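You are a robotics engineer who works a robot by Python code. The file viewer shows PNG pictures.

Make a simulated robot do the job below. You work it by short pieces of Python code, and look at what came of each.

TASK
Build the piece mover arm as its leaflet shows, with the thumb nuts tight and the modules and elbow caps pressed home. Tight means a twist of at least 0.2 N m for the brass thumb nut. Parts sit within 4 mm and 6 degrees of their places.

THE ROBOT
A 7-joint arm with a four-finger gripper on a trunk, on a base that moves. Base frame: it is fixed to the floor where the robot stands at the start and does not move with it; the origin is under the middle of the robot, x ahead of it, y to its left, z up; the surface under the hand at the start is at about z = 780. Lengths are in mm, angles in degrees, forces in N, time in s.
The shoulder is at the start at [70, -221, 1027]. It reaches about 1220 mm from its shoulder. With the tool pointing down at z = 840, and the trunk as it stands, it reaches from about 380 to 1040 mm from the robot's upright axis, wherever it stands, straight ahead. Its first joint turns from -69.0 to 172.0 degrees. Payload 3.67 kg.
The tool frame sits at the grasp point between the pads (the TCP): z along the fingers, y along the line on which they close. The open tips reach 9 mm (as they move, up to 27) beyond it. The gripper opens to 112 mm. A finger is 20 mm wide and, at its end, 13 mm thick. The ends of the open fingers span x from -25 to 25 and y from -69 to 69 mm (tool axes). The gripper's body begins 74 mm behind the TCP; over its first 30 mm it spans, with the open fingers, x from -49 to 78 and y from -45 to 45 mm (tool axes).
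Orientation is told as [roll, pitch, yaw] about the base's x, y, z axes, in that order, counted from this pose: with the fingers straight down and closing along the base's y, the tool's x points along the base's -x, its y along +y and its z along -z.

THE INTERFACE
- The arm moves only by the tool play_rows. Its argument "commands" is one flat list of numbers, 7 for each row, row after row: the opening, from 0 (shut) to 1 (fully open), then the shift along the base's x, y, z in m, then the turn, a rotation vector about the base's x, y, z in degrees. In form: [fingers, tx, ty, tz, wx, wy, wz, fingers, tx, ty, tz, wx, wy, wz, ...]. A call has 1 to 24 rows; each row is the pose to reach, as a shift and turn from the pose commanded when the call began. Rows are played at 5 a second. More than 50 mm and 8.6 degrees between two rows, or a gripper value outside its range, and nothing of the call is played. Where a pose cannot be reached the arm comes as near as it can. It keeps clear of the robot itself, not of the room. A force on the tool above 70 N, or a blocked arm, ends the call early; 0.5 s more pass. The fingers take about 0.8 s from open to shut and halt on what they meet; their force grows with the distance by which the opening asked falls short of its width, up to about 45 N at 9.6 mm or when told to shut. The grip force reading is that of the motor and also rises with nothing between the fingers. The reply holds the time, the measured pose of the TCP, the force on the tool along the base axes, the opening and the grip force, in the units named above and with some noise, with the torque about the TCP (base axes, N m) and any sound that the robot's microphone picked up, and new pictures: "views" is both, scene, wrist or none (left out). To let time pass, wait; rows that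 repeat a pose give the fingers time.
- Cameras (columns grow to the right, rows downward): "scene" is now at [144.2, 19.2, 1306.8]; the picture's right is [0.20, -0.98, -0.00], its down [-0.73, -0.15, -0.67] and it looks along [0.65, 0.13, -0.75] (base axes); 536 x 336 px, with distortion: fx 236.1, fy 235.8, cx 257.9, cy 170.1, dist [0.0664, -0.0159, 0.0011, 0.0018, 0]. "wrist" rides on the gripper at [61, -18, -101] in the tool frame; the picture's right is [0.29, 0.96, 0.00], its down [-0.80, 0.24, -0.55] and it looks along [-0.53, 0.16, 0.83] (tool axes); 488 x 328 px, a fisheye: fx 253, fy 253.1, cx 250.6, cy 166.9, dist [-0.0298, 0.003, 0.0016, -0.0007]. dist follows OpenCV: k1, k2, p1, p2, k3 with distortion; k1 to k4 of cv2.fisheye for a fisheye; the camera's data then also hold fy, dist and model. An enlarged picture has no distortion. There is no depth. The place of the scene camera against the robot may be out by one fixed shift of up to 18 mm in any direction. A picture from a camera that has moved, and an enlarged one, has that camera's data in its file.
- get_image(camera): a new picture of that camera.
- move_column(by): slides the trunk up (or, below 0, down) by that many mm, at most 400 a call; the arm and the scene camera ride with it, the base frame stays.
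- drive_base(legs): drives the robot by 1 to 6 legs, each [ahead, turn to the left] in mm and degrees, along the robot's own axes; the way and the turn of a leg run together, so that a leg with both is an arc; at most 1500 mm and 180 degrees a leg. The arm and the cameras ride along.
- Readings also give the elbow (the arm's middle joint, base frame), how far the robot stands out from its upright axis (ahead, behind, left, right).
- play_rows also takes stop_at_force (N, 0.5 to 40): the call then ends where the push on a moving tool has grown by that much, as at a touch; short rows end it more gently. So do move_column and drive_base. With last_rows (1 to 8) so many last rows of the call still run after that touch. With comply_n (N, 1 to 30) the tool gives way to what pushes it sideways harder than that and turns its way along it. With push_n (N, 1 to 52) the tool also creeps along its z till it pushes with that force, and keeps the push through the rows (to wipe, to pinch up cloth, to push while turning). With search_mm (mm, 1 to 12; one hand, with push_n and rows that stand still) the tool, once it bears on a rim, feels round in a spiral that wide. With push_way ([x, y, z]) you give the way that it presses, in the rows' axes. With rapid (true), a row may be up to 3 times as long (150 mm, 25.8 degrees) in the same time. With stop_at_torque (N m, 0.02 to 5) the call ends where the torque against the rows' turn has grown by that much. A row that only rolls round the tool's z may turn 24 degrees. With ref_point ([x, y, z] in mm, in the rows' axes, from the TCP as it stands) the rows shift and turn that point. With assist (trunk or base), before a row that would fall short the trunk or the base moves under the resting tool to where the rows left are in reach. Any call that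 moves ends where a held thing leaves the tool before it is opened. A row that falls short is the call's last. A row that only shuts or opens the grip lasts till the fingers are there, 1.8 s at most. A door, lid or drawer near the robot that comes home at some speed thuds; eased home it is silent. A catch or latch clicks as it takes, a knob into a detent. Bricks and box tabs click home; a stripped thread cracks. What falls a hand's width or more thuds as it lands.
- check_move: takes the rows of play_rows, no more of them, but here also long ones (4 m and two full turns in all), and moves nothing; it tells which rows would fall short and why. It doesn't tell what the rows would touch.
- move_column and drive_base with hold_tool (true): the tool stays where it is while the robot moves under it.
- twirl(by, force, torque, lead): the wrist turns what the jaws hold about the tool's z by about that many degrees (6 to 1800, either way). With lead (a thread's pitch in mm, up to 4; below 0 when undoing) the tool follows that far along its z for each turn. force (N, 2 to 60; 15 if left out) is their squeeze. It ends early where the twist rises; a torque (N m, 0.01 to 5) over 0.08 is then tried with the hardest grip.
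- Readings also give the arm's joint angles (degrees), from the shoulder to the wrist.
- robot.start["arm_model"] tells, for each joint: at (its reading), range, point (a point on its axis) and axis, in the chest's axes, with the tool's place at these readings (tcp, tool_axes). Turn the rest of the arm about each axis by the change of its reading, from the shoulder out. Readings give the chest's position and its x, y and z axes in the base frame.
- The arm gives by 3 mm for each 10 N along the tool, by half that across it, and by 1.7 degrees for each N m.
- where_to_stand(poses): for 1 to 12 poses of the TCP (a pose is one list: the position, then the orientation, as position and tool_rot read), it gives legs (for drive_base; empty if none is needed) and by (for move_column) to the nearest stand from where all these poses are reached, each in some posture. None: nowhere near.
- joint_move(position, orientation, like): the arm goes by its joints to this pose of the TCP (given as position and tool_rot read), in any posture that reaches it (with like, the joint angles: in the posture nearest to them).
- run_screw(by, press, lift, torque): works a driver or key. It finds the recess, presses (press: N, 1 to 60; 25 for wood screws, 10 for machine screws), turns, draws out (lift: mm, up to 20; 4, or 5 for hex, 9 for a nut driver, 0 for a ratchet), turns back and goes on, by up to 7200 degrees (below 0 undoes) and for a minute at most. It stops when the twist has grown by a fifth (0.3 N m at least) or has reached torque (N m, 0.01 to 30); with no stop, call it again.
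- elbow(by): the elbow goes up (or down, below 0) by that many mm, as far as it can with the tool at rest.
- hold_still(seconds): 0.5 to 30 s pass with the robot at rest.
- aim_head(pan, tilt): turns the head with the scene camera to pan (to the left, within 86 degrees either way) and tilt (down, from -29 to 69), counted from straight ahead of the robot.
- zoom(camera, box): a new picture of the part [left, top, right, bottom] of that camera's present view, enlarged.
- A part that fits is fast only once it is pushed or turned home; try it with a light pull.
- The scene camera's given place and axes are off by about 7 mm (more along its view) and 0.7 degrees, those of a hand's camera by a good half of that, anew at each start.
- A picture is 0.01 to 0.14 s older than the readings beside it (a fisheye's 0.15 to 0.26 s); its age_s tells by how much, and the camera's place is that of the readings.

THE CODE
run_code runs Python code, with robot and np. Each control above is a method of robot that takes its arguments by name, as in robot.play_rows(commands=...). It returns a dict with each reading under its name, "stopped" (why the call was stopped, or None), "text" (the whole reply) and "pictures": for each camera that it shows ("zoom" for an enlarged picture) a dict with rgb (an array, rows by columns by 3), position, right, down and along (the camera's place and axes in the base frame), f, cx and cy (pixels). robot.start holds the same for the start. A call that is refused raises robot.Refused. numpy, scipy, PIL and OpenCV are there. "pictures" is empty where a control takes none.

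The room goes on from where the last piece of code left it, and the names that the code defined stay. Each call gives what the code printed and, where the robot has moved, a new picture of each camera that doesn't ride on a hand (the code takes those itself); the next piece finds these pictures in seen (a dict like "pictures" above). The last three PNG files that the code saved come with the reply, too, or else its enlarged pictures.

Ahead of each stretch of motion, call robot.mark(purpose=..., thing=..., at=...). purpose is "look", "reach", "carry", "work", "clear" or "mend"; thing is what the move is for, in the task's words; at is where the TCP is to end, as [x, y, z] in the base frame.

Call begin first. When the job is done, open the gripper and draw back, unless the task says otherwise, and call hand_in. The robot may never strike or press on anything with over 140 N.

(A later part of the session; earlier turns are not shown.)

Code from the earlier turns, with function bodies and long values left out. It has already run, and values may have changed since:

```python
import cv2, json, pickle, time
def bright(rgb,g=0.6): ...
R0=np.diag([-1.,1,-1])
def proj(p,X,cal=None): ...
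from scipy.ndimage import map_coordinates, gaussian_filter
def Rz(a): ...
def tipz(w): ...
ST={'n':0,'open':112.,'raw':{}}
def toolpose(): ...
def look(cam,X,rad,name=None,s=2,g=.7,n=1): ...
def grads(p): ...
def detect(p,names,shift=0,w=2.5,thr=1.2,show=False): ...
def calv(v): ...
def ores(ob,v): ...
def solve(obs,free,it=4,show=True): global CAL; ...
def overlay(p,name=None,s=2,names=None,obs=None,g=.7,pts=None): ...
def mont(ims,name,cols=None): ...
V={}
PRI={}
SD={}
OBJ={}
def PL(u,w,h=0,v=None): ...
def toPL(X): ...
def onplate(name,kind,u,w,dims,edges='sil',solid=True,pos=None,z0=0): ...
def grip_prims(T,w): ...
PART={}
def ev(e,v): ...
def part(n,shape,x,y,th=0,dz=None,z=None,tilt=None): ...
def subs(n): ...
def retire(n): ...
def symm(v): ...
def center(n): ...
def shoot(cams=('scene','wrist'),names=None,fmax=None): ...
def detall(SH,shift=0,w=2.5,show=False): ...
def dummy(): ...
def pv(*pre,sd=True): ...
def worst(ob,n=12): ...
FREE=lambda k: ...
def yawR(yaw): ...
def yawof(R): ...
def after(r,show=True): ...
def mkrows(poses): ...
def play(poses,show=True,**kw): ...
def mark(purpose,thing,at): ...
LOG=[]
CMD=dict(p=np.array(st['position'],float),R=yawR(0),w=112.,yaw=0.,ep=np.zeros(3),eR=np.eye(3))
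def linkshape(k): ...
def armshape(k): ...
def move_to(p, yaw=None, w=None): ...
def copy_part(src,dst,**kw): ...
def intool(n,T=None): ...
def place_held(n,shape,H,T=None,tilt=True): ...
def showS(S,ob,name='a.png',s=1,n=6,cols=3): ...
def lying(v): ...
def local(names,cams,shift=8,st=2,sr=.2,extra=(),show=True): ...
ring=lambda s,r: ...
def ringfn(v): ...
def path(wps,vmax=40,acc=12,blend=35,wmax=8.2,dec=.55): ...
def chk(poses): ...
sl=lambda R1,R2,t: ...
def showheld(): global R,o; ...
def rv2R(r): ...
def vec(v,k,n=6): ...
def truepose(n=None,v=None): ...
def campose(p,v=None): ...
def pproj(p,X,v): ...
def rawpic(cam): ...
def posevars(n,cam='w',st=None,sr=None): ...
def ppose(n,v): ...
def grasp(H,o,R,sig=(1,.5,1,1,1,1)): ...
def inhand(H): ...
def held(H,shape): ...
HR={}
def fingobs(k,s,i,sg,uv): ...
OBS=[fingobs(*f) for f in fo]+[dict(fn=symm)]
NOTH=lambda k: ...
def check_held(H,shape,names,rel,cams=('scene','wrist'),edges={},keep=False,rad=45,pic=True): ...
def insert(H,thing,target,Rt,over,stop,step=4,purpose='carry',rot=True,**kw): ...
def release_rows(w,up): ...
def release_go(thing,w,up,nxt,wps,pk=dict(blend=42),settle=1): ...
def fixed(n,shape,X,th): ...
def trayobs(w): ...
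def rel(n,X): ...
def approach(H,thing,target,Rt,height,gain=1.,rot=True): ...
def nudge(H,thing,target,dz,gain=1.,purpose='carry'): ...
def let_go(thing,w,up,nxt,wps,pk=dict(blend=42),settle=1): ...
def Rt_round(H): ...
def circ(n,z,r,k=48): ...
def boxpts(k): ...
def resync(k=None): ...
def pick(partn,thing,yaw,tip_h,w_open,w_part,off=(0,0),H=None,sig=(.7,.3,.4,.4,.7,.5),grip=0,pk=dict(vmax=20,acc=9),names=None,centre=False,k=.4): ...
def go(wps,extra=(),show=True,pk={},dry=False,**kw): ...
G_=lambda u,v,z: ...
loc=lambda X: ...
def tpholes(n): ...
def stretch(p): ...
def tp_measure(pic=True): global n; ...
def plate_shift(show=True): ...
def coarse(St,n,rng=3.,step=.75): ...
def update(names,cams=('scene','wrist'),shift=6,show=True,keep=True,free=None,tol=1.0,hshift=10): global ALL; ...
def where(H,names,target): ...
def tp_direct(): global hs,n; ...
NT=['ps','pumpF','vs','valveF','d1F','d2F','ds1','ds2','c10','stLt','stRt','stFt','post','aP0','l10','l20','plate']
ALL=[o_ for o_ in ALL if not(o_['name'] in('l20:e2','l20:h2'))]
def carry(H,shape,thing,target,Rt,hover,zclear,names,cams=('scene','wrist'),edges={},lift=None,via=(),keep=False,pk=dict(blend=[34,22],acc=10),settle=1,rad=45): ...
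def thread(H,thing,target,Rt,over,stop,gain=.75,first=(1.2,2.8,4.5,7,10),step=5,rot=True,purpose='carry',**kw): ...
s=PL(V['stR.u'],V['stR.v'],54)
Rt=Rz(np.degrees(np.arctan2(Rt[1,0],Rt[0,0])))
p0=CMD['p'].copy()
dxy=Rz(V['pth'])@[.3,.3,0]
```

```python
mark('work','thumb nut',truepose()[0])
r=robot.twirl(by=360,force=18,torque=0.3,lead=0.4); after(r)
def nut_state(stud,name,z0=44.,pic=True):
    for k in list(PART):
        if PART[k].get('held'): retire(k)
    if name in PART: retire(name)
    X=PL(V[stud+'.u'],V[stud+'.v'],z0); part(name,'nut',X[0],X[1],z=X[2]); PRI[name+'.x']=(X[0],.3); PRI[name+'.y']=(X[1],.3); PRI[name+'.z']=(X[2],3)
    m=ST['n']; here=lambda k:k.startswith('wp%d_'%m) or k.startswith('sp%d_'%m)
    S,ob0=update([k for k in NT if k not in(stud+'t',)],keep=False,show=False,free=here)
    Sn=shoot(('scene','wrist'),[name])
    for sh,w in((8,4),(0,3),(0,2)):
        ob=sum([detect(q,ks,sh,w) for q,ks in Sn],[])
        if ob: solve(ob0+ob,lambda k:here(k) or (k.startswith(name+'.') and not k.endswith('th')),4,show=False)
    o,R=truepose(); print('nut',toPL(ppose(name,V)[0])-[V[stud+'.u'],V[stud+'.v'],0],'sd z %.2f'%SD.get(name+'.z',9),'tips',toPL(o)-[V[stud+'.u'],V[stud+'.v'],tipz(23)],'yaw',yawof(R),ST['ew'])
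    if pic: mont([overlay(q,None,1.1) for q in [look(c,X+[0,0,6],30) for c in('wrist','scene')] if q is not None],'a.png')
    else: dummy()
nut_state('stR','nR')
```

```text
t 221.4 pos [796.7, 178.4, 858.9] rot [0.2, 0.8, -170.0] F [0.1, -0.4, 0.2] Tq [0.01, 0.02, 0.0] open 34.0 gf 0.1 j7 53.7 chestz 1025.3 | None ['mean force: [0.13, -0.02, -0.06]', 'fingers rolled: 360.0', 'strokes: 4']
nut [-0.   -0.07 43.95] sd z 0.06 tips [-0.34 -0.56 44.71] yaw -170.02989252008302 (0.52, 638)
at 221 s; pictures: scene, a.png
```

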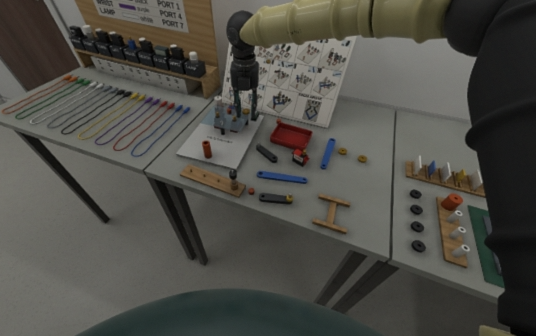

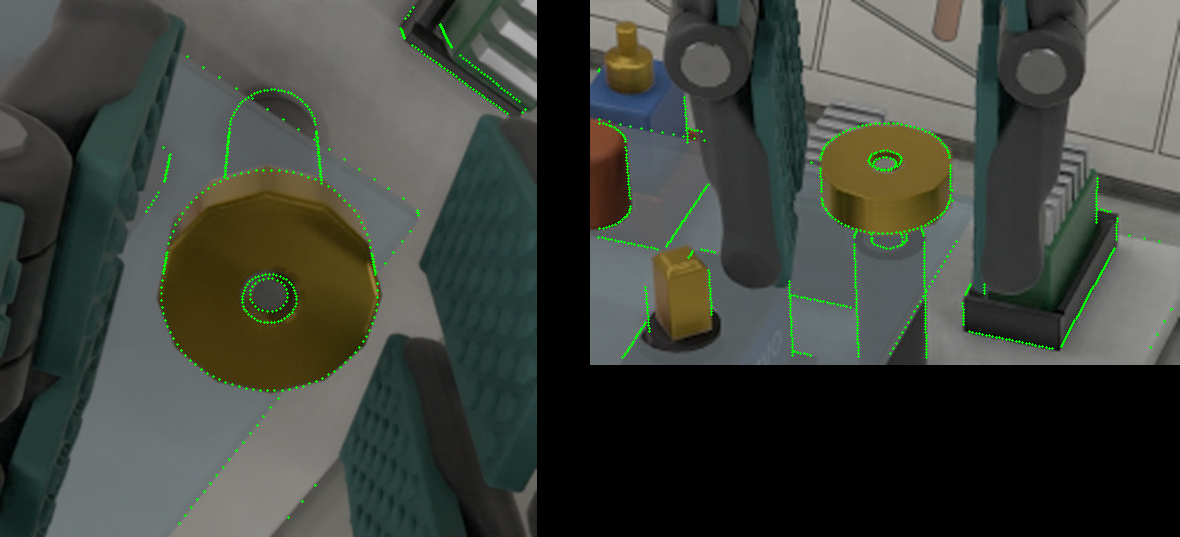

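```python
mark('work','thumb nut',truepose()[0])
r=robot.twirl(by=1260,force=18,torque=0.3,lead=0.2); after(r)
nut_state('stR','nR',41.8); plate_shift()
```

```text
t 285.0 pos [798.1, 178.6, 858.5] rot [-0.1, -0.2, 68.9] F [-0.7, 0.9, 0.3] Tq [-0.02, -0.01, 0.0] open 34.1 gf 0.0 j7 168.5 chestz 1025.3 | None ['mean force: [0.49, -0.39, -0.57]', 'fingers rolled: 1020.0', 'strokes: 9']
nut [ 0.27 -0.45 41.38] sd z 0.16 tips [ 0.23 -0.05 43.22] yaw 68.79710216086202 (0.54, 535)
plate shift {'px': np.float64(0.42), 'py': np.float64(0.22), 'pth': np.float64(0.12)} e 0.2245607420061944
at 285 s; pictures: scene, a.png
```

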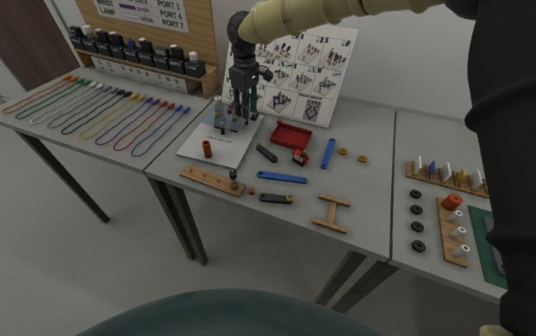

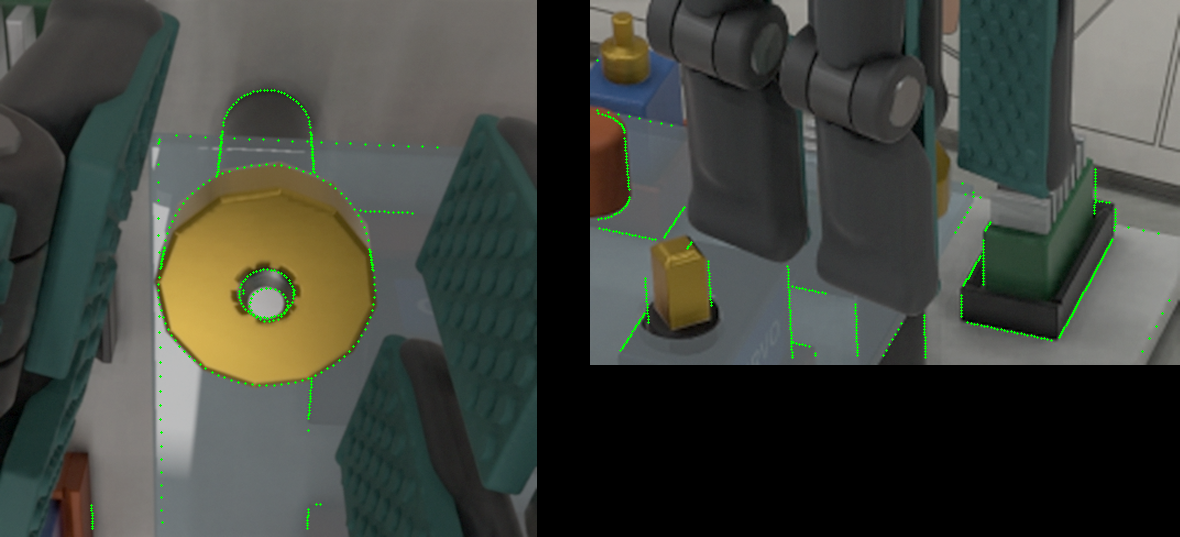

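```python
print(LOG[-1]['text']); print({k:v for k,v in LOG[-1].items() if k not in LOG[-5]})
```

```text
t: 285.0
position: [798.1, 178.6, 858.5]
tool_rot: [-0.1, -0.2, 68.9]
contact_force: [-0.7, 0.9, 0.3]
mean force: [0.49, -0.39, -0.57]
wrist_torque: [-0.02, -0.01, 0.0]
opening: 34.1
gripper_force: 0.0
joint angles: [119.2, -1.0, 51.6, 76.4, 131.6, 65.0, 168.5]
elbow: [531.5, -181.9, 1257.3]
trunk travel left (down, up): [-473.0, 367.0]
robot x, y, heading: [-3.2, 1.4, -0.0]
stands out: [861.0, 280.0, 300.0, 301.0]
chest position: [0.4, -0.5, 1025.3]
chest axes: [[1.0, 0.0001, -0.0003], [-0.0001, 1.0, 0.0001], [0.0003, -0.0001, 1.0]]
head pan, tilt: [11.6, 48.3]
fingers rolled: 1020.0
strokes: 9
{'mean force': [0.49, -0.39, -0.57], 'fingers rolled': 1020.0, 'strokes': 9}
at 285 s; pictures: none, as the robot has not moved
```

```python
def roll_rows(total,step,w,p=None,R=None):
    p=CMD['p'] if p is None else p; R=CMD['R'] if R is None else R; k=int(np.ceil(abs(total)/step-1e-9))
    return [(p.copy(),R@Rz(total*(i+1)/k),w) for i in range(k)]   # positive = clockwise seen from above
resync(); CMD['yaw']=-291; CMD['w']=34.
mark('work','thumb nut',truepose()[0])
rows=roll_rows(-115,23.5,32); p,R,w=rows[-1]; rows+=[(p,R,0)]
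r=play(rows); CMD['yaw']=-176
r=play(roll_rows(60,4,0),stop_at_torque=.28); dummy()
```

```text
t 286.9 pos [799.9, 176.5, 857.0] rot [-0.6, 0.1, -175.9] F [-1.1, 0.7, 0.2] Tq [0.05, 0.01, -0.03] open 23.1 gf 44.5 j7 60.3 chestz 1025.3 | None ["joints allow a turn about the tool's z of: [130.0, -230.0]"]
t 289.0 pos [799.8, 176.5, 856.7] rot [-0.3, -0.3, 156.8] F [-0.6, 0.7, -0.3] Tq [0.01, 0.04, -0.14] open 23.1 gf 44.6 j7 86.4 chestz 1025.4 | stopped in row 8: the torque grew by the amount asked; the commanded pose is now the measured one ["joints allow a turn about the tool's z of: [110.0, -260.0]", 'stopped in row 8: the torque grew by the amount asked; the commanded pose is now the measured one']
at 289 s; pictures: scene, z.png
```

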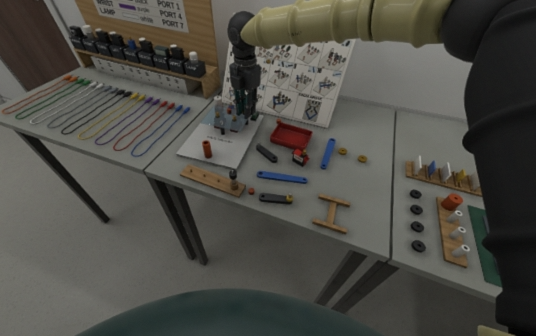

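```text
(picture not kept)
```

```python
CMD['yaw']=-203; CMD['w']=0.
rows=roll_rows(5,2.5,0); rows+=[rows[-1]]*2
r=play(rows); print(yawof(toolpose()[1])); dummy()
```

```text
t 289.9 pos [799.9, 176.5, 856.7] rot [-0.4, -0.3, 152.9] F [-0.3, 0.6, 0.4] Tq [0.03, 0.05, 0.19] open 23.1 gf 44.8 j7 90.2 chestz 1025.3 | None ['mean force: [-1.38, 0.99, 0.35]', "joints allow a turn about the tool's z of: [100.0, -260.0]"]
152.7062423684597
at 290 s; pictures: scene, z.png
```

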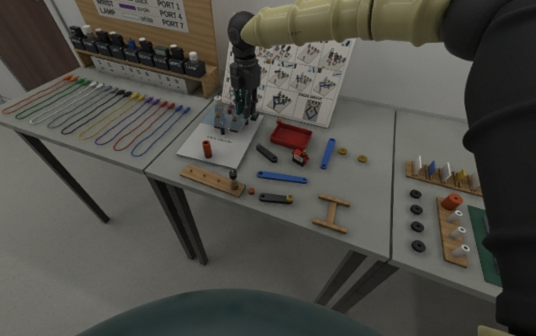

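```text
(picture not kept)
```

```python
rows=roll_rows(10,3.4,0); rows+=[rows[-1]]*2
r=play(rows,stop_at_torque=.35); print(yawof(toolpose()[1])); dummy()
```

```text
t 291.4 pos [799.8, 176.4, 856.7] rot [-0.2, -0.5, 142.3] F [-0.8, -0.2, 2.6] Tq [-0.01, 0.04, 0.14] open 23.1 gf 44.2 j7 100.1 chestz 1025.3 | None ['mean force: [-0.21, -0.27, 3.44]', "joints allow a turn about the tool's z of: [90.0, -270.0]"]
142.1118556687618
at 291 s; pictures: scene, z.png
```

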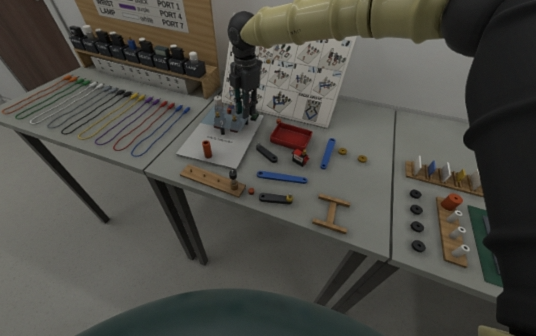

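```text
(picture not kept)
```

```python
def ortho(q,X,half=16,res=.08,R=None):
    R=np.eye(3) if R is None else R; g=np.arange(-half,half,res); A,B=np.meshgrid(g,g); W=X+(-B[...,None])*R[:,0]+(-A[...,None])*R[:,1]; uv=proj(q,W).astype(np.float32)
    return cv2.remap(np.asarray(q['rgb'],np.float32),uv[...,0],uv[...,1],cv2.INTER_CUBIC).clip(0,255)
def nutview():
    o,R=truepose(); X=o+R@[0,0,o[2]-(V['zp']+52.45)]; q=look('wrist',X,20,n=2); return bright(ortho(q,X,R=R@R0.T),.6)
i1=nutview(); plate_shift()
r=play(roll_rows(24,3,0),stop_at_torque=.21); print(yawof(toolpose()[1]))
i2=nutview(); mont([i1,i2],'a.png')
```

```text
plate shift {'px': np.float64(0.34), 'py': np.float64(0.16), 'pth': np.float64(0.14)} e 0.21843803162328973
t 292.3 pos [799.9, 176.4, 856.7] rot [-0.1, -0.5, 140.5] F [-1.1, 1.0, 0.7] Tq [0.02, 0.03, -0.14] open 22.9 gf 44.8 j7 101.8 chestz 1025.3 | stopped in row 2: the torque grew by the amount asked; the commanded pose is now the measured one ["joints allow a turn about the tool's z of: [90.0, -280.0]", 'stopped in row 2: the torque grew by the amount asked; the commanded pose is now the measured one']
140.3464269218685
at 292 s; pictures: scene, a.png
```

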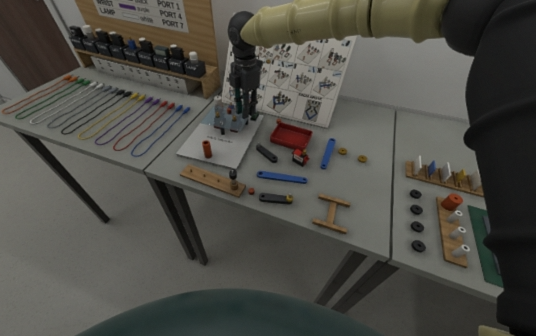

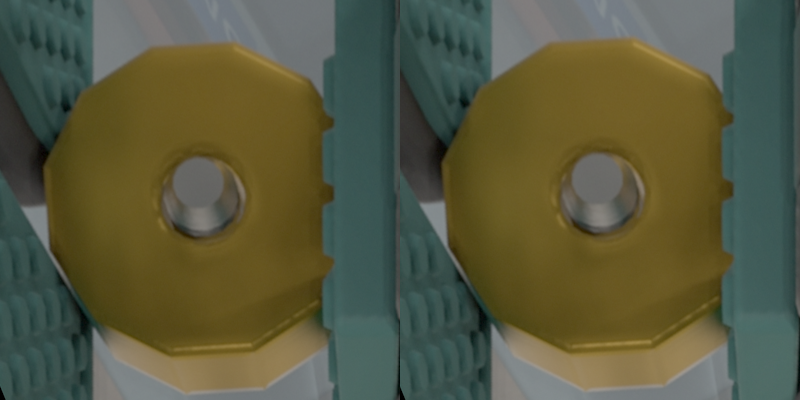

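```python
r=play(roll_rows(5,.7,0)); print(yawof(toolpose()[1])); dummy()
```

```text
t 294.0 pos [799.9, 176.4, 856.7] rot [-0.2, -0.6, 136.4] F [-0.2, -2.5, 0.6] Tq [0.01, -0.02, 0.15] open 22.9 gf 44.7 j7 105.7 chestz 1025.3 | None ["joints allow a turn about the tool's z of: [90.0, -280.0]"]
136.286045735435
at 294 s; pictures: scene, z.png
```

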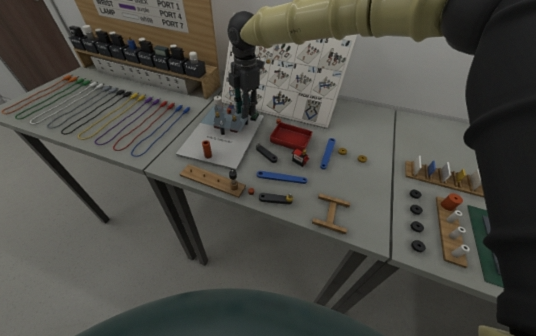

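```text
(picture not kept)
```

```python
i3=nutview(); mont([i1,i2,i3],'a.png')
def polyang(im):
    I=im.astype(float); br=gaussian_filter(I[...,0]-I[...,2],1.5); out=[]
    # centre from the hole, then phase of the 12-fold ripple of the outline on the far side
    c=np.array([200,200.]); th=np.radians(np.arange(-55,56,.5)); rr=np.arange(135,175,.25)
    pr=map_coordinates(br,[c[1]-rr[None]*np.cos(th)[:,None],c[0]+rr[None]*np.sin(th)[:,None]],order=1); r=rr[np.argmin(np.gradient(pr,axis=1),1)]
    A=np.c_[np.ones_like(th),np.cos(th),np.sin(th),np.cos(12*th),np.sin(12*th)]; k=np.linalg.lstsq(A,r,rcond=None)[0]; return np.degrees(np.arctan2(k[4],k[3]))/12,np.hypot(k[3],k[4])
print([polyang(i) for i in(i1,i2,i3)])
```

```text
[(np.float64(11.681389838177225), np.float64(2.686016934091031)), (np.float64(11.376673282315268), np.float64(2.667417234306889)), (np.float64(12.080207645987551), np.float64(2.494793036655538))]
at 294 s; pictures: a.png
```

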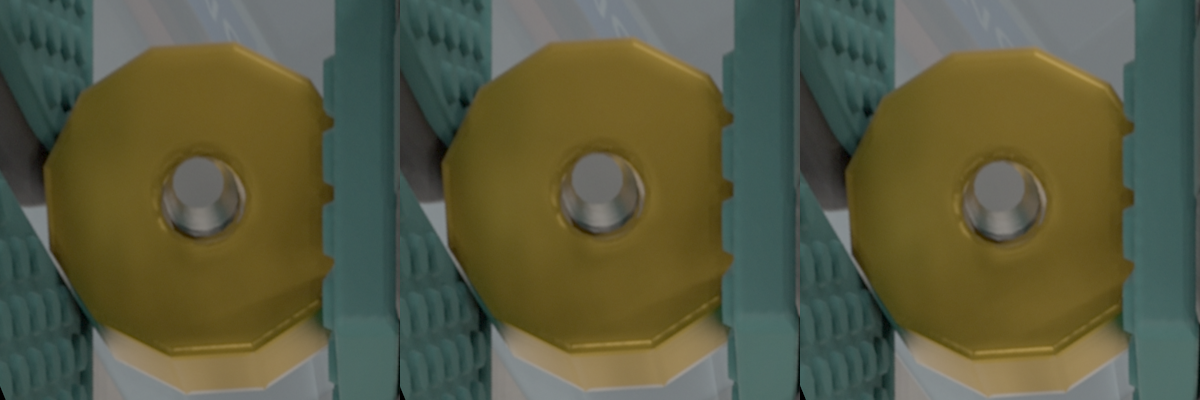

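```python
def turn(total,step,stop=None,taper=(.5,.25)):
    k=int(np.ceil(total/step)); A=list(np.cumsum([step*.4]+[step]*(k-1)+[step*t for t in taper])); A=np.array(A)*total/A[-1]; p,R=CMD['p'],CMD['R']; y0=yawof(toolpose()[1])
    r=play([(p.copy(),R@Rz(a),CMD['w']) for a in A],show=False,**({'stop_at_torque':stop} if stop else {}))
    d=(y0-yawof(toolpose()[1]))%360; CMD['yaw']-=d; print('turned %.1f'%d,'Tz',r['wrist_torque'][2],'F',r['contact_force'],'open',r['opening'],'j7',r['joint angles'][6],r['stopped'],[l for l in r['text'].split('\n') if 'heard' in l]); return r
CMD['yaw']=-223.7
r=turn(45,3,.35); i4=nutview(); print(polyang(i4)); dummy()
```

```text
turned 45.0 Tz 0.24 F [-0.5, -1.9, 0.9] open 22.9 j7 147.8 None []
(np.float64(9.951970242382435), np.float64(2.5814937616282405))
at 299 s; pictures: scene, z.png
```

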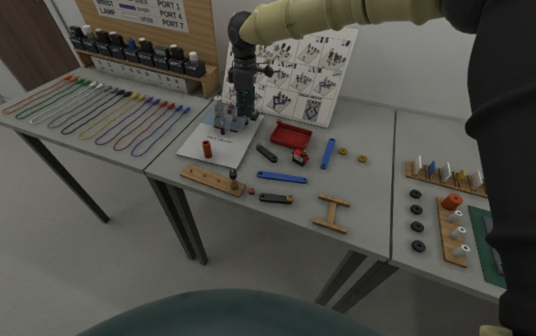

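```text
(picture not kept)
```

```python
def regrip(back,w=30,grip=0,dz=0.):
    p,R=CMD['p'].copy(),CMD['R']; rows=[(p,R@Rz(-.4),w)]+roll_rows(-back,23.5,w); rows+=[(p,rows[-1][1],grip)]
    r=play(rows,show=False); CMD['yaw']+=back; return r
r=regrip(80); print(r['opening'],r['wrist_torque'],r['contact_force']); i5=nutview()
r=turn(45,4,.5); print(polyang(i5),polyang(nutview())); dummy()
```

```text
23.3 [0.07, -0.04, -0.07] [0.7, 0.0, -0.5]
turned 44.6 Tz 0.23 F [0.3, -3.1, 1.6] open 23.3 j7 115.4 None []
(np.float64(1.1985855418581621), np.float64(2.196722703931022)) (np.float64(-0.8902835396145742), np.float64(1.5296062193711057))
at 305 s; pictures: scene, z.png
```

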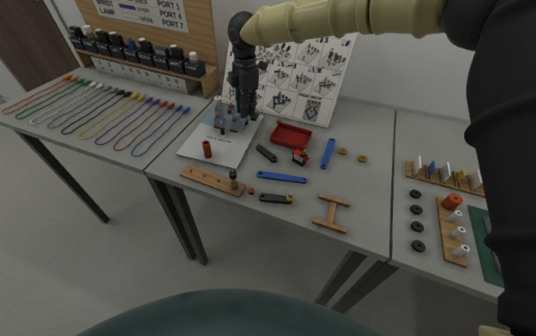

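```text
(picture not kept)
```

```python
i6=nutview(); r=turn(50,5,.3); print(polyang(i6),polyang(nutview()))
T_=[]
for i in range(2):
    r=after(robot.hold_still(seconds=.5),False); T_.append(r['wrist_torque'][2])
print(T_); plate_shift(); dummy()
```

```text
turned 30.4 Tz -0.18 F [-0.2, -0.3, -0.7] open 23.3 j7 143.8 stopped in row 9: the torque grew by the amount asked; the commanded pose is now the measured one []
(np.float64(-0.8236326246418856), np.float64(1.5682439050457457)) (np.float64(-1.4252190294093439), np.float64(1.3066142856516934))
[-0.09, -0.09]
plate shift {'px': np.float64(0.4), 'py': np.float64(0.14), 'pth': np.float64(0.11)} e 0.23628771467035758
at 310 s; pictures: scene, z.png
```

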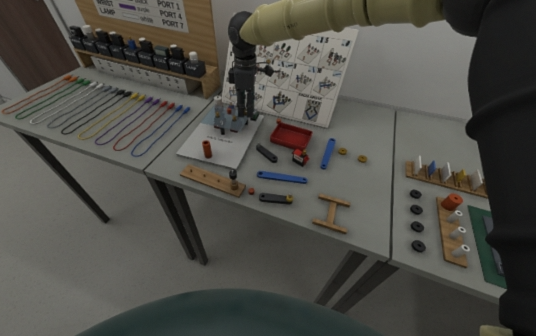

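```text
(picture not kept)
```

```python
print(CMD['yaw'],yawof(CMD['R'])); CMD['yaw']=yawof(CMD['R'])-360
p0=CMD['p'].copy(); o,R=ppose('n20',V); tgt=o+[0,0,11+14+26.7]; yN=-101.7; y0=CMD['yaw']
r=let_go('thumb nut',32,0,'thumb nut',[(p0+[0,0,42],y0+22,32),(np.r_[tgt[:2],893],yN-14,31),(tgt,yN,31)],pk=dict(blend=[22,26]))
NR=['bs2','l21','n20','n30','l10','aP0','c10','post','ssR','ds2','d2F','stem1','spF']
for k,X in(('nR',PL(V['stR.u'],V['stR.v'],41.2)),): PRI[k+'.z']=(X[2],.4)
S,ob=update(NR+['nR','sL','sR','tpF']); 
for k in('nR','sL','sR','tpF'): print(k,toPL(ppose(k,V)[0]),V[k+'.th']-V['pth'])
b=look('wrist',o+[0,0,6],45); a=look('scene',PL(35,0,45),50)
mont([overlay(b,None,1),overlay(a,None,1.5)],'a.png')
```

```text
-263.7375519124033 95.75145928233383
t 315.1 pos [724.2, -150.8, 830.8] rot [-0.2, 0.0, -101.2] F [-0.3, -0.2, 0.5] Tq [-0.03, 0.0, -0.01] open 31.3 gf 0.1 j7 -18.5 chestz 1024.3 | None ["joints allow a turn about the tool's z of: [230.0, -150.0]"]
wrist e (0.7, 314) ['l21:e1', 'n20:b', 'n30:b'] true [ 724.7  -150.67  831.43] cmd [ 725.09 -150.6   829.95]
[('1.09', 'stem1:h', 'scene', 100, 63), ('0.93', 'n20:b', 'wrist', 100, 102), ('0.89', 'spF:h', 'scene', 100, 6)]
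nR [ 72.56 -54.82  41.07] 6.6437026362620095
sL [40.13 31.04 -0.39] 179.75889763194547
sR [ 39.42 -29.57  -0.68] 179.8786358346773
tpF [ 0.98  0.81 37.17] 0.102222527168637
at 315 s; pictures: scene, a.png
```

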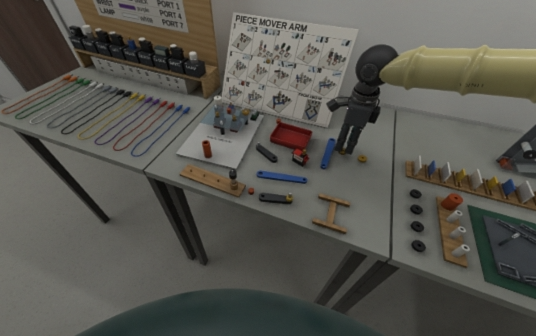

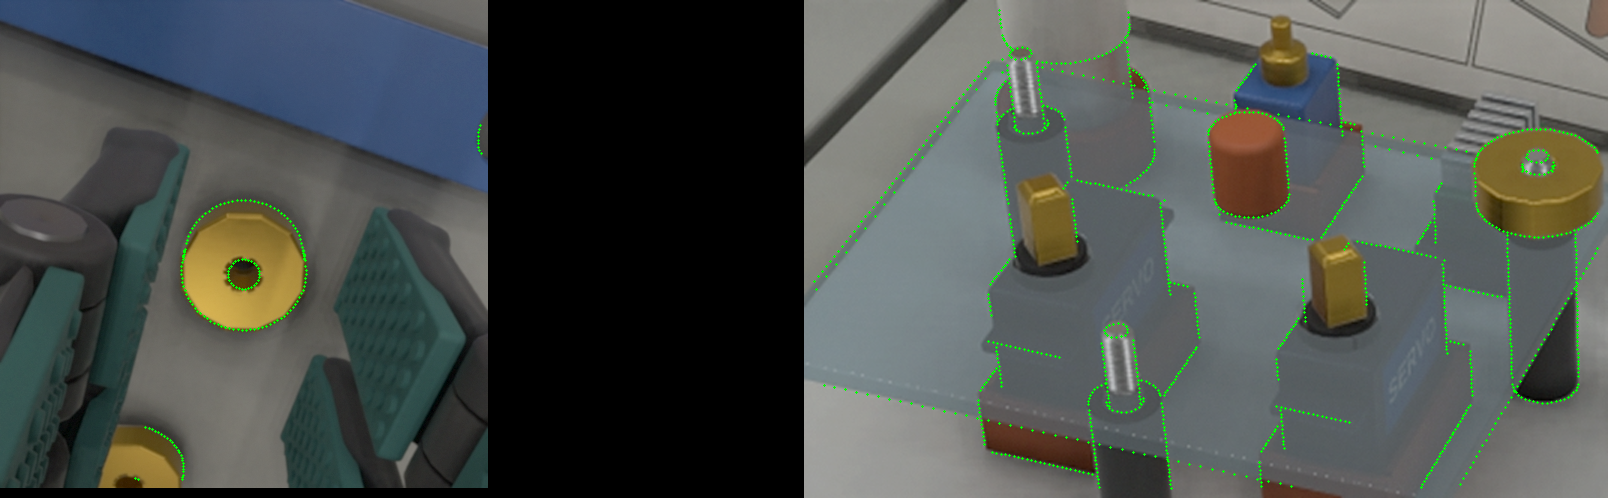

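```python
ALL=[o_ for o_ in ALL if o_['p'].get('pose',0)<80]
solve(OBS+ALL,FREE,5); pv('wc','sc','z','px','py','pth')
ONP=['pumpF','valveF','d1F','d2F','spR','spL','spF','sL','sR','tpF','nR']
def ppose(n,v):
    h=PART[n].get('held')
    if h:
        o,R=truepose(h[1],v); d=vec(v,h[0]+'_'); return o+R@d[:3],R@rv2R(d[3:])@HR[h[0]]
    R=Rz(v[n+'.th'])
    if n+'.rx' in V: R=rv2R(np.array([v[n+'.rx'],v[n+'.ry'],0]))@R
    if PART[n].get('plate'): return PL(v[n+'.x'],v[n+'.y'],v[n+'.z'],v),Rz(v['pth'])@R
    z=v[n+'.z'] if n+'.z' in V else v['zt']+(v[PART[n]['dz']] if PART[n]['dz'] else 0)
    return np.array([v[n+'.x'],v[n+'.y'],z]),R
def onP(n,shape,u,w,z,th,sxy=.6,sz=.15,sth=1.,tilt=None):
    part(n,shape,u,w,th,z=z,tilt=tilt); PART[n]['plate']=True; PRI[n+'.x']=(u,sxy); PRI[n+'.y']=(w,sxy); PRI[n+'.z']=(z,sz); PRI[n+'.th']=(th,sth)
    if tilt is not None: PRI[n+'.rx']=(tilt[0],1.5); PRI[n+'.ry']=(tilt[1],1.5)
for k in ONP[:7]:
    X=toPL(ppose(k,V)[0]); print(k,X); onP(k,PART[k]['shape'],X[0],X[1],0,V[k+'.th']-V['pth'])
onP('sL','sv',39,30.5,0,180);onP('sR','sv',38.6,-30,0,180);onP('tpF','tp',0,.3,37.4,0);onP('nR','nut',V['stR.u'],V['stR.v'],41.3,0,.2)
for k in('hL','hR','hF'): OBJ['tpF:'+k]['edges']=''
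def loc(names,extra=(),cams=('scene','wrist'),show=True,**kw):
    m=ST['n']; S,ob=update(names,cams,show=False,keep=False,free=lambda k:k.startswith('wp%d_'%m) or k.startswith('sp%d_'%m) or (any(k.startswith(e) for e in extra) and FREE(k)),**kw)
    if show: print('wrist e',ST['ew'],'true',truepose()[0],'true-cmd',truepose()[0]-CMD['p'])
    return S,ob
OFF=['bs2','l21','n20','n30','l10','aP0','aY0','c10','c20']
for i in range(6): V['sp%d_%d'%(ST['n'],i)]=0
S,ob=loc(OFF+['post','ssL','ssR','ds2','d2F','ps','pumpF','valveF','spF','spL','stFt','stLt','nR','sL','sR','tpF','plate','stem1'],['px','py','pth','sL.','sR.','tpF.','nR.','stem1.','n20.']); worst(ob,4); pv('px','py','pth','sL.','sR.','tpF.','nR.'); dummy()
```

```text
fit: mean |e| 0.29 px over 29871
wc0=0.03(0.10)  wc1=0.71(0.17)  wc2=4.72(0.27)  wc3=-0.12(0.02)  wc4=-0.04(0.03)  wc5=-0.42(0.04)  sc0=5.90(0.56)  sc1=10.55(0.36)  sc2=-1.92(0.75)  sc3=0.27(0.01)  sc4=0.89(0.03)  sc5=-0.21(0.04)  zt=778.25(0.28)  zp=787.19(0.28)  px=732.27(0.24)  py=240.05(0.22)  pth=-6.65(0.05)
pumpF [116.6   67.67   0.76]
valveF [116.46  17.61   0.44]
d1F [116.28 -27.8   -0.18]
d2F [116.79 -71.71  -0.2 ]
spR [ 73.01 -54.94  -0.52]
spL [73.18 55.27 -0.28]
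spF [-5.25  0.33  0.11]
wrist e (0.75, 303) true [ 724.47 -150.4   831.87] true-cmd [-0.61  0.2   1.92]
[('0.98', 'bs2:s', 'scene', 100, 8), ('0.92', 'l21:h1', 'wrist', 100, 72), ('0.91', 'n20:b', 'wrist', 100, 103), ('0.85', 'pumpF:h', 'scene', 100, 80)]
px=732.54(0.07)  py=240.23(0.05)  pth=-6.52(0.01)  sL.x=38.90(0.27)  sL.y=30.45(0.15)  sL.th=179.26(0.30)  sL.z=-0.01(0.14)  sR.x=38.23(0.25)  sR.y=-30.00(0.12)  sR.th=179.55(0.29)  sR.z=-0.03(0.14)  tpF.x=0.54(0.20)  tpF.y=0.63(0.16)  tpF.th=0.03(0.14)  tpF.z=37.46(0.14)  nR.x=72.24(0.15)  nR.y=-55.03(0.09)  nR.z=41.03(0.11)
at 315 s; pictures: z.png
```

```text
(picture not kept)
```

```python
def check_held(H,shape,names,rel,cams=('scene','wrist'),edges={},keep=False,rad=45,pic=True,extra=()):
    n=held(H,shape)
    for k,e in edges.items(): OBJ[n+':'+k]['edges']=e
    S,ob=loc([n]+names,[H+'_']+list(extra),cams,show=False); ST['S'],ST['ob']=S,ob
    o,R=ppose(n,V); print('e',ST['ew'],'true',truepose()[0],'part-target (plate axes)',Rz(V['pth']).T@(o-rel),'tilt',Rz(V['pth']).T@R[:,2]*57.3,'yaw %.2f'%(np.degrees(np.arctan2(R[1,0],R[0,0]))-V['pth'])); print('  in hand',vec(V,H+'_'))
    if pic:
        ims=[look(c,o+R[:,2]*8,rad) for c in('wrist','scene')]; mont([overlay(q,None,1.15) for q in ims if q is not None],'a.png')
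    else: dummy()
    return n
def carry(H,shape,thing,target,Rt,hover,zclear,names,cams=('scene','wrist'),edges={},via=(),pk=dict(blend=[32,20],acc=9,vmax=32),settle=1,rad=45,yaws=None,f0=.04,extra=()):
    Ho,Hr=inhand(H); Rd=Rt@Hr.T; Gd=target-Rd@Ho; p0=CMD['p'].copy(); R0_=CMD['R']
    mark('carry',thing,Gd)
    a,b=(sl(R0_,Rd,f0),sl(R0_,Rd,.985)) if yaws is None else yaws
    wps=[(np.r_[p0[:2],zclear],a,None)]+list(via)+[(np.r_[Gd[:2],zclear],b,None),(Gd+[0,0,hover],Rd,None)]
    r=play([(p0+[0,0,z],R0_,CMD['w']) for z in(1,2.5,5,8)],show=False)
    if not r['stopped']: r=go(wps,extra=[None]*settle,pk=pk)
    if r['stopped']: print(r['text']); dummy(); return None
    n=check_held(H,shape,names,target,cams,edges,False,rad,extra=extra); print('  true-cmd (plate axes)',Rz(V['pth']).T@(truepose()[0]-CMD['p'])); return n
def carry(H,shape,thing,target,Rt,hover,zclear,names,cams=('scene','wrist'),edges={},via=(),pk=dict(blend=[32,20],acc=9,vmax=32),settle=1,rad=45,f0=.04,extra=()):
    # one flowing path, with a gentle lift-off in its first rows
    Ho,Hr=inhand(H); Rd=Rt@Hr.T; Gd=target-Rd@Ho; p0=CMD['p'].copy(); R0_=CMD['R']; mark('carry',thing,Gd)
    wps=[(np.r_[p0[:2],zclear],sl(R0_,Rd,f0),None)]+list(via)+[(np.r_[Gd[:2],zclear],sl(R0_,Rd,.985),None),(Gd+[0,0,hover],Rd,None)]
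    first=[(p0+[0,0,z],R0_,CMD['w']) for z in(1,3,6)]; CMD['p']=p0+[0,0,6]; poses,y=path(wps,**pk); CMD['p']=p0; poses=first+poses+[poses[-1]]*settle
    while poses:
        k=len(poses) if len(poses)<=24 else max(3,min(24,len(poses)-24))
        r=play(poses[:k],k==len(poses)); poses=poses[k:]
        if r['stopped']: print(r['text']); dummy(); return None
    CMD['yaw']=y
    n=check_held(H,shape,names,target,cams,edges,False,rad,extra=extra); print('  true-cmd (plate axes)',Rz(V['pth']).T@(truepose()[0]-CMD['p'])); return n
NN=['bs2','l21','n30','l10','aP0','c10','tray0']
r=pick('n20','thumb nut',yN,2.8,30,23,H='Hn2',sig=(.3,.3,.5,.7,.7,.01),names=NN,centre=True,grip=17.5,pk=dict(vmax=12,acc=7),k=.6)
NT=['ps','pumpF','valveF','d1F','d2F','ds2','stLt','stFt','nR','sL','sR','tpF','ssL','ssR','post','plate']
if abs(r['opening']-23)<1.5:
    s=PL(V['stF.u'],V['stF.v'],54); Rt=yawR(15)@inhand('Hn2')[1]; Rt=Rz(np.degrees(np.arctan2(Rt[1,0],Rt[0,0])))
    n=carry('Hn2','nut','thumb nut',s,Rt,4,898,NT,rad=35,f0=.2)
```

```text
open 23.0 gf 22.8 F [1.7, -1.1, 5.4] None
in hand [ 0.1   0.02 27.87] true-cmd [ 0.03 -0.07 -1.58]
t 322.2 pos [726.0, 240.3, 868.8] rot [-0.2, 0.2, 15.2] F [0.0, 0.5, 0.2] Tq [-0.01, -0.02, 0.01] open 23.0 gf 22.5 j7 -118.7 chestz 1027.2 | None ["joints allow a turn about the tool's z of: [320.0, -50.0]"]
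e (0.53, 500) true [726.45 240.33 870.61] part-target (plate axes) [ 0.18 -0.24  0.28] tilt [ 0.02  0.63 57.3 ] yaw 123.02
  in hand [-0.64  0.38 29.13  0.32 -0.1   0.  ]
  true-cmd (plate axes) [-0.16 -0.64 -2.45]
at 322 s; pictures: scene, a.png
```

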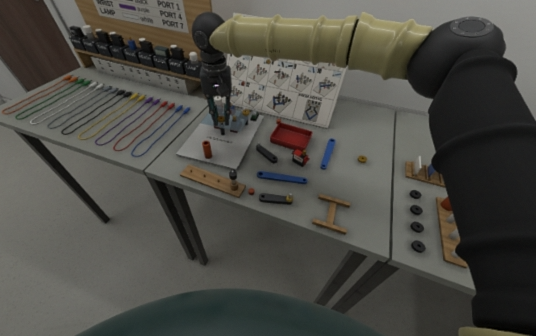

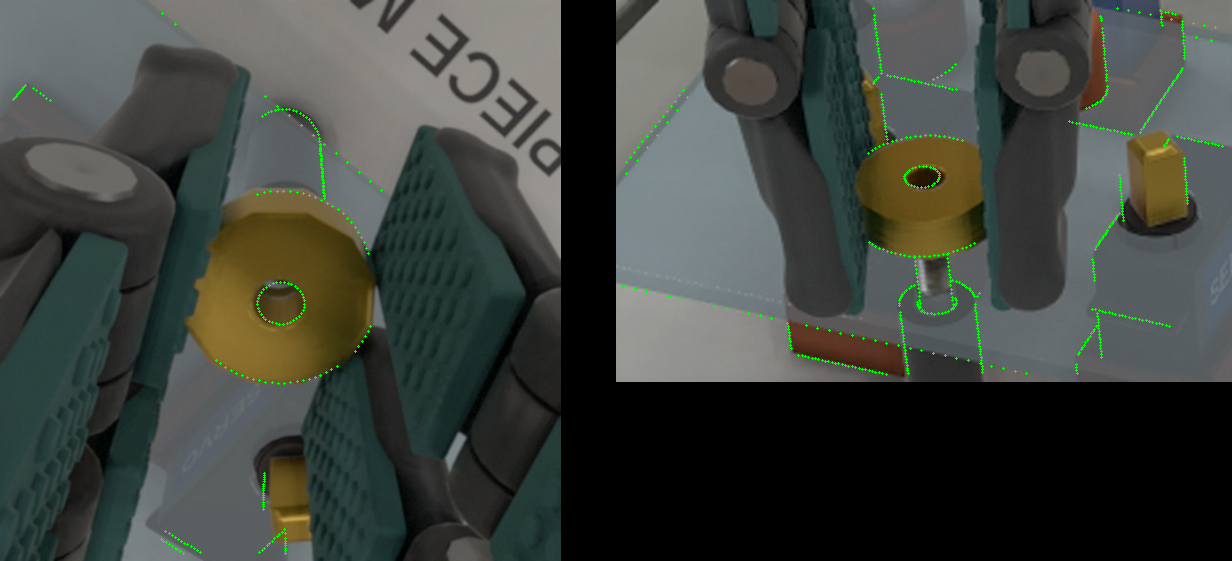

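```python
import inspect
r=thread('Hn2','brass thumb nut (front)',PL(V['stF.u'],V['stF.v'],44.9),Rt,2.0,4,gain=.6,first=(1.2,2.8,4.5,7),step=2.5,rot=False)
print(r['text'])
check_held('Hn2','nut',[k for k in NT if k!='stFt'],PL(V['stF.u'],V['stF.v'],44.9),rad=35)
```

```text
t 324.2 pos [727.5, 241.5, 860.3] rot [-0.2, 0.1, 15.1] F [2.4, 1.4, 0.4] Tq [0.01, -0.08, 0.0] open 23.0 gf 22.0 j7 -118.5 chestz 1027.2 | stopped in row 6: the force on the tool changed by as much as was asked; the commanded pose now lies on the row's line, as far along as the tool got ["joints allow a turn about the tool's z of: [310.0, -50.0]", "stopped in row 6: the force on the tool changed by as much as was asked; the commanded pose now lies on the row's line, as far along as the tool got"]
t: 324.2
position: [727.5, 241.5, 860.3]
tool_rot: [-0.2, 0.1, 15.1]
contact_force: [2.4, 1.4, 0.4]
wrist_torque: [0.01, -0.08, 0.0]
opening: 23.0
gripper_force: 22.0
joint angles: [101.8, 3.2, 81.0, 81.5, 102.9, 83.9, -118.5]
elbow: [580.7, -215.6, 1128.5]
joints allow a turn about the tool's z of: [310.0, -50.0]
trunk travel left (down, up): [-474.0, 366.0]
robot x, y, heading: [-3.2, 1.4, -0.0]
stands out: [778.0, 280.0, 300.0, 300.0]
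chest position: [0.9, -0.1, 1027.2]
chest axes: [[1.0, 0.0, -0.0004], [0.0, 1.0, 0.0], [0.0004, 0.0, 1.0]]
head pan, tilt: [11.6, 48.3]
stopped in row 6: the force on the tool changed by as much as was asked; the commanded pose now lies on the row's line, as far along as the tool got
e (0.55, 498) true [726.87 241.33 860.29] part-target (plate axes) [0.35 0.51 0.03] tilt [ 0.62  0.57 57.29] yaw 123.05
  in hand [-0.36  0.15 28.17  0.02  0.54 -0.  ]
at 324 s; pictures: scene, a.png
```

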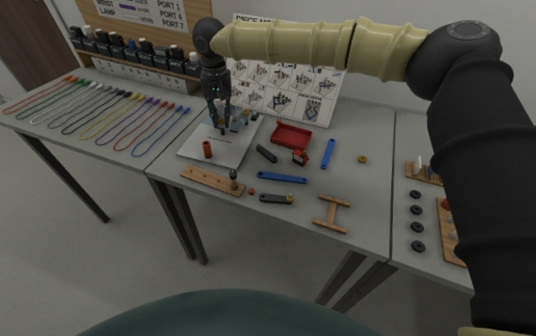

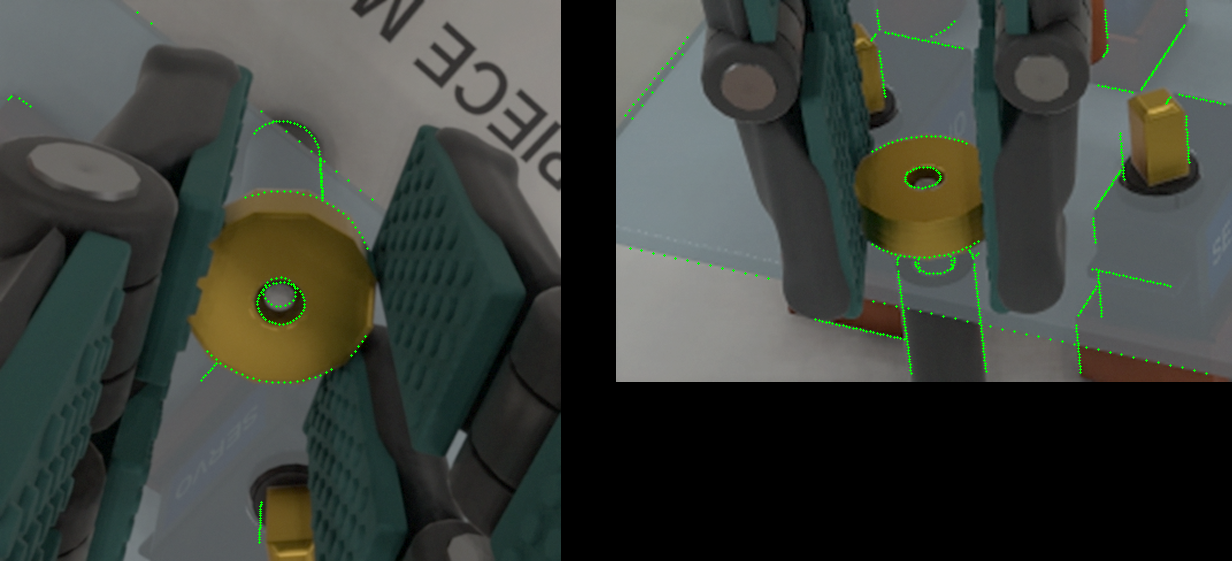

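```python
mark('work','brass thumb nut (front)',CMD['p']-[0,0,1.2])
def screw_rows(total,dz,w,step=23.5,ease=True):
    p,R=CMD['p'],CMD['R']; k=int(np.ceil(abs(total)/step-1e-9))
    A=np.arange(1,k+1)*total/k
    return [(p+[0,0,dz*a/total],R@Rz(a),w) for a in A]
rows=screw_rows(282,-1.2,CMD['w'])
try:
    r=play(rows,stop_at_torque=.15)
except robot.Refused as e:
    print('refused',e); r=None
if r: 
    print(r['text']); CMD['yaw']-=282
    check_held('Hn2','nut',[k for k in NT if k!='stFt'],PL(V['stF.u'],V['stF.v'],44.9),rad=35)
```

```text
t 327.0 pos [727.7, 241.1, 859.6] rot [0.0, 0.2, 93.4] F [5.8, 0.0, -0.8] Tq [0.1, -0.06, 0.02] open 23.0 gf 21.8 j7 150.1 chestz 1024.8 | None ["joints allow a turn about the tool's z of: [30.0, -330.0]"]
t: 327.0
position: [727.7, 241.1, 859.6]
tool_rot: [0.0, 0.2, 93.4]
contact_force: [5.8, 0.0, -0.8]
wrist_torque: [0.1, -0.06, 0.02]
opening: 23.0
gripper_force: 21.8
joint angles: [123.7, -6.6, 51.2, 81.6, 135.9, 61.1, 150.1]
elbow: [511.1, -135.4, 1291.1]
joints allow a turn about the tool's z of: [30.0, -330.0]
trunk travel left (down, up): [-474.0, 366.0]
robot x, y, heading: [-3.1, 1.4, -0.0]
stands out: [789.0, 280.0, 307.0, 300.0]
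chest position: [0.4, -0.6, 1024.8]
chest axes: [[1.0, -0.0003, -0.0006], [0.0003, 1.0, 0.0], [0.0006, -0.0001, 1.0]]
head pan, tilt: [11.6, 48.3]
e (0.8, 259) true [724.9  243.29 863.36] part-target (plate axes) [-1.9   2.05  4.15] tilt [ 0.2   0.05 57.3 ] yaw -158.56
  in hand [ 0.1  -0.16 27.12 -0.11  0.    0.  ]
at 327 s; pictures: scene, a.png
```

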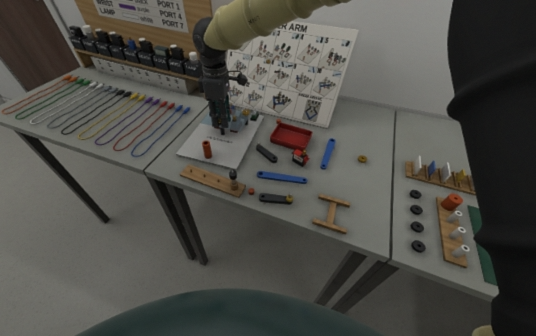

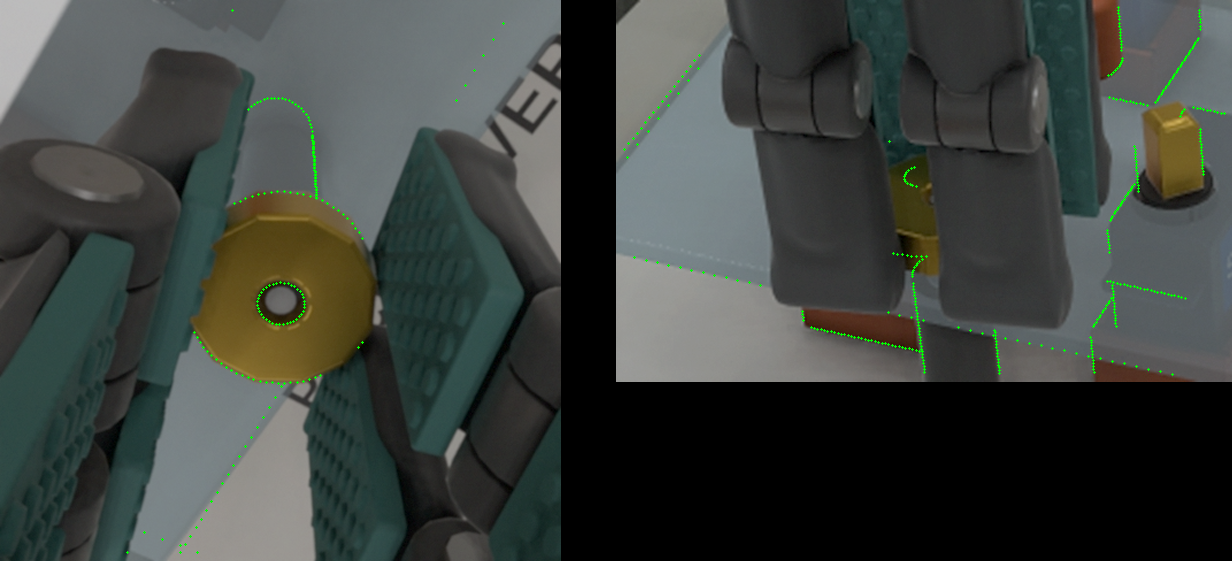

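```python
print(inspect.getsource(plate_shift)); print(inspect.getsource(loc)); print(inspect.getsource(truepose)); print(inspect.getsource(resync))
plate_shift()
for l in LOG[-3:]: print(type(l), l.keys() if isinstance(l,dict) else '')
```

```text
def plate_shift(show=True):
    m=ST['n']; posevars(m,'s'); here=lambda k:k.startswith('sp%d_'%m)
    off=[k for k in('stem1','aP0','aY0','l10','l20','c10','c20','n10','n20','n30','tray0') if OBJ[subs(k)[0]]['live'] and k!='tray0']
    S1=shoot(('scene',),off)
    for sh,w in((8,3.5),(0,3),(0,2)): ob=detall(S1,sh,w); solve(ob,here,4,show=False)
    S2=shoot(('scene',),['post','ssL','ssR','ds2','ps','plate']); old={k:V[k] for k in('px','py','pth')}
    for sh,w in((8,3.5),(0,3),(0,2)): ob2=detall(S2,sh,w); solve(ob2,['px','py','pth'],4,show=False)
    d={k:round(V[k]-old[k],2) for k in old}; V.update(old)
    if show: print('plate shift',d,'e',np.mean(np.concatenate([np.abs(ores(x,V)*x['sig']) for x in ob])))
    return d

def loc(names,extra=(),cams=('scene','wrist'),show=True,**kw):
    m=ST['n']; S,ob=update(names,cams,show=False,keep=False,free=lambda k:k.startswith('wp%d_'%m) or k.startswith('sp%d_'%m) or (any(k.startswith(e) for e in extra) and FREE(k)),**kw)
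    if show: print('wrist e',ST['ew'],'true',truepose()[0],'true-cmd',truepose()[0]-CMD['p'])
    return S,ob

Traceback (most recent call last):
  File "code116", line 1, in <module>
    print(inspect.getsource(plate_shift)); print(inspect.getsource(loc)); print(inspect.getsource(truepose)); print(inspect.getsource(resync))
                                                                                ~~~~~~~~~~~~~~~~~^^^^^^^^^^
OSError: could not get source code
at 327 s; pictures: none, as the robot has not moved
```

```python
plate_shift()
print(toolpose()[0], CMD['p'], truepose()[0])
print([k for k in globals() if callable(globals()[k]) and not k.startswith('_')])
z=robot.zoom(camera='scene',box=[190,100,260,160])
```

```text
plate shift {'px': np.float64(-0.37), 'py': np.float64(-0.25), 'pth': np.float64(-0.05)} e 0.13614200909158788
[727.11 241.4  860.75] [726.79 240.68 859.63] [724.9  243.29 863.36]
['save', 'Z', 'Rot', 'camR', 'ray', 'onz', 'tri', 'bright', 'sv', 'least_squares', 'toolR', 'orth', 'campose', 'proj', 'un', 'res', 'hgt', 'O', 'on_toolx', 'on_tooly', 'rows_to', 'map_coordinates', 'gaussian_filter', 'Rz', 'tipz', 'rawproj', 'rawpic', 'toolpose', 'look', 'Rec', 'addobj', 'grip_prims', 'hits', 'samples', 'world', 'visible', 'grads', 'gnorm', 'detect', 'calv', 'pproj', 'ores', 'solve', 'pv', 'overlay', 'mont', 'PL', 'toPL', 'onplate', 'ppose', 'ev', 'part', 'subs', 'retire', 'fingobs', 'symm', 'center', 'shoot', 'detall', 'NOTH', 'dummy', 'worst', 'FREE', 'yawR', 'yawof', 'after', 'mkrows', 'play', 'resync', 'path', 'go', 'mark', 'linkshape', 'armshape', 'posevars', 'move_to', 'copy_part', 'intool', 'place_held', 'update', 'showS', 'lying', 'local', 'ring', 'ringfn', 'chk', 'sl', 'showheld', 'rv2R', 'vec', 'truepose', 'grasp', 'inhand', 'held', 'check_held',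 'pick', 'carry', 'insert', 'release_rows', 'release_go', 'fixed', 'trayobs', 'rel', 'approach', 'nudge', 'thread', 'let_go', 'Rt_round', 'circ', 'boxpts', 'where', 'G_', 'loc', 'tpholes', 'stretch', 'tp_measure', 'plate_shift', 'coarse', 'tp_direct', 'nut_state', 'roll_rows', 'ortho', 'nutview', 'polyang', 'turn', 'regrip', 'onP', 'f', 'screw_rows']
at 327 s; pictures: 2785_zoom.png, 2786_zoom.png, 2787_zoom.png
```

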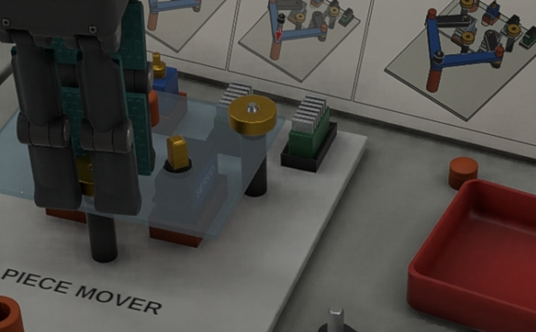

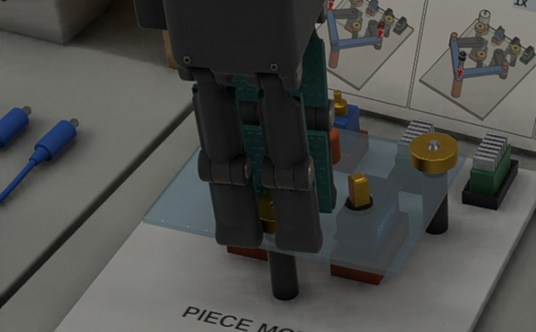

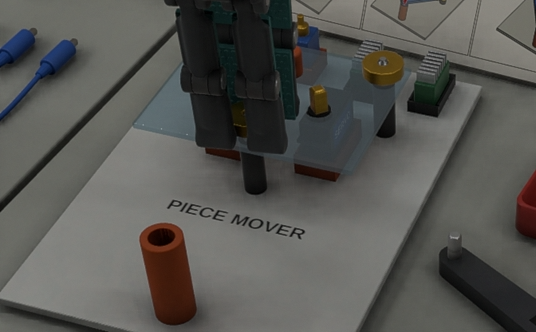

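```python
mark('work','brass thumb nut (front)',CMD['p'])
def back_rows(back,w,grip,dp=(0,0,0),step=23.6):
    p,R=CMD['p'].copy(),CMD['R']; dp=np.array(dp,float); k=int(np.ceil(back/step-1e-9))
    rows=[(p,R@Rz(-.4),w)]+[(p+dp*(i+1)/k,R@Rz(-back*(i+1)/k),w) for i in range(k)]
    if grip is not None: rows+=[(rows[-1][0],rows[-1][1],grip)]
    return rows
r=play(back_rows(259,30,None,(0,0,.3))); CMD['yaw']+=259
print(r['joint angles'],r['elbow'])
nut_state('stF','nF',44.1)
```

```text
t 330.3 pos [725.1, 242.7, 860.6] rot [0.0, -0.1, -7.5] F [0.2, -0.7, 0.5] Tq [-0.01, -0.04, -0.01] open 30.0 gf 0.0 j7 -95.7 chestz 1024.8 | None ["joints allow a turn about the tool's z of: [290.0, -70.0]"]
[102.5, 3.2, 80.2, 81.9, 103.5, 83.0, -95.7] [578.1, -212.9, 1131.4]
nut [-0.16 -1.08 45.05] sd z 0.15 tips [-1.1  -0.36 45.75] yaw -8.068143120834865 (0.45, 141)
at 330 s; pictures: scene, a.png
```

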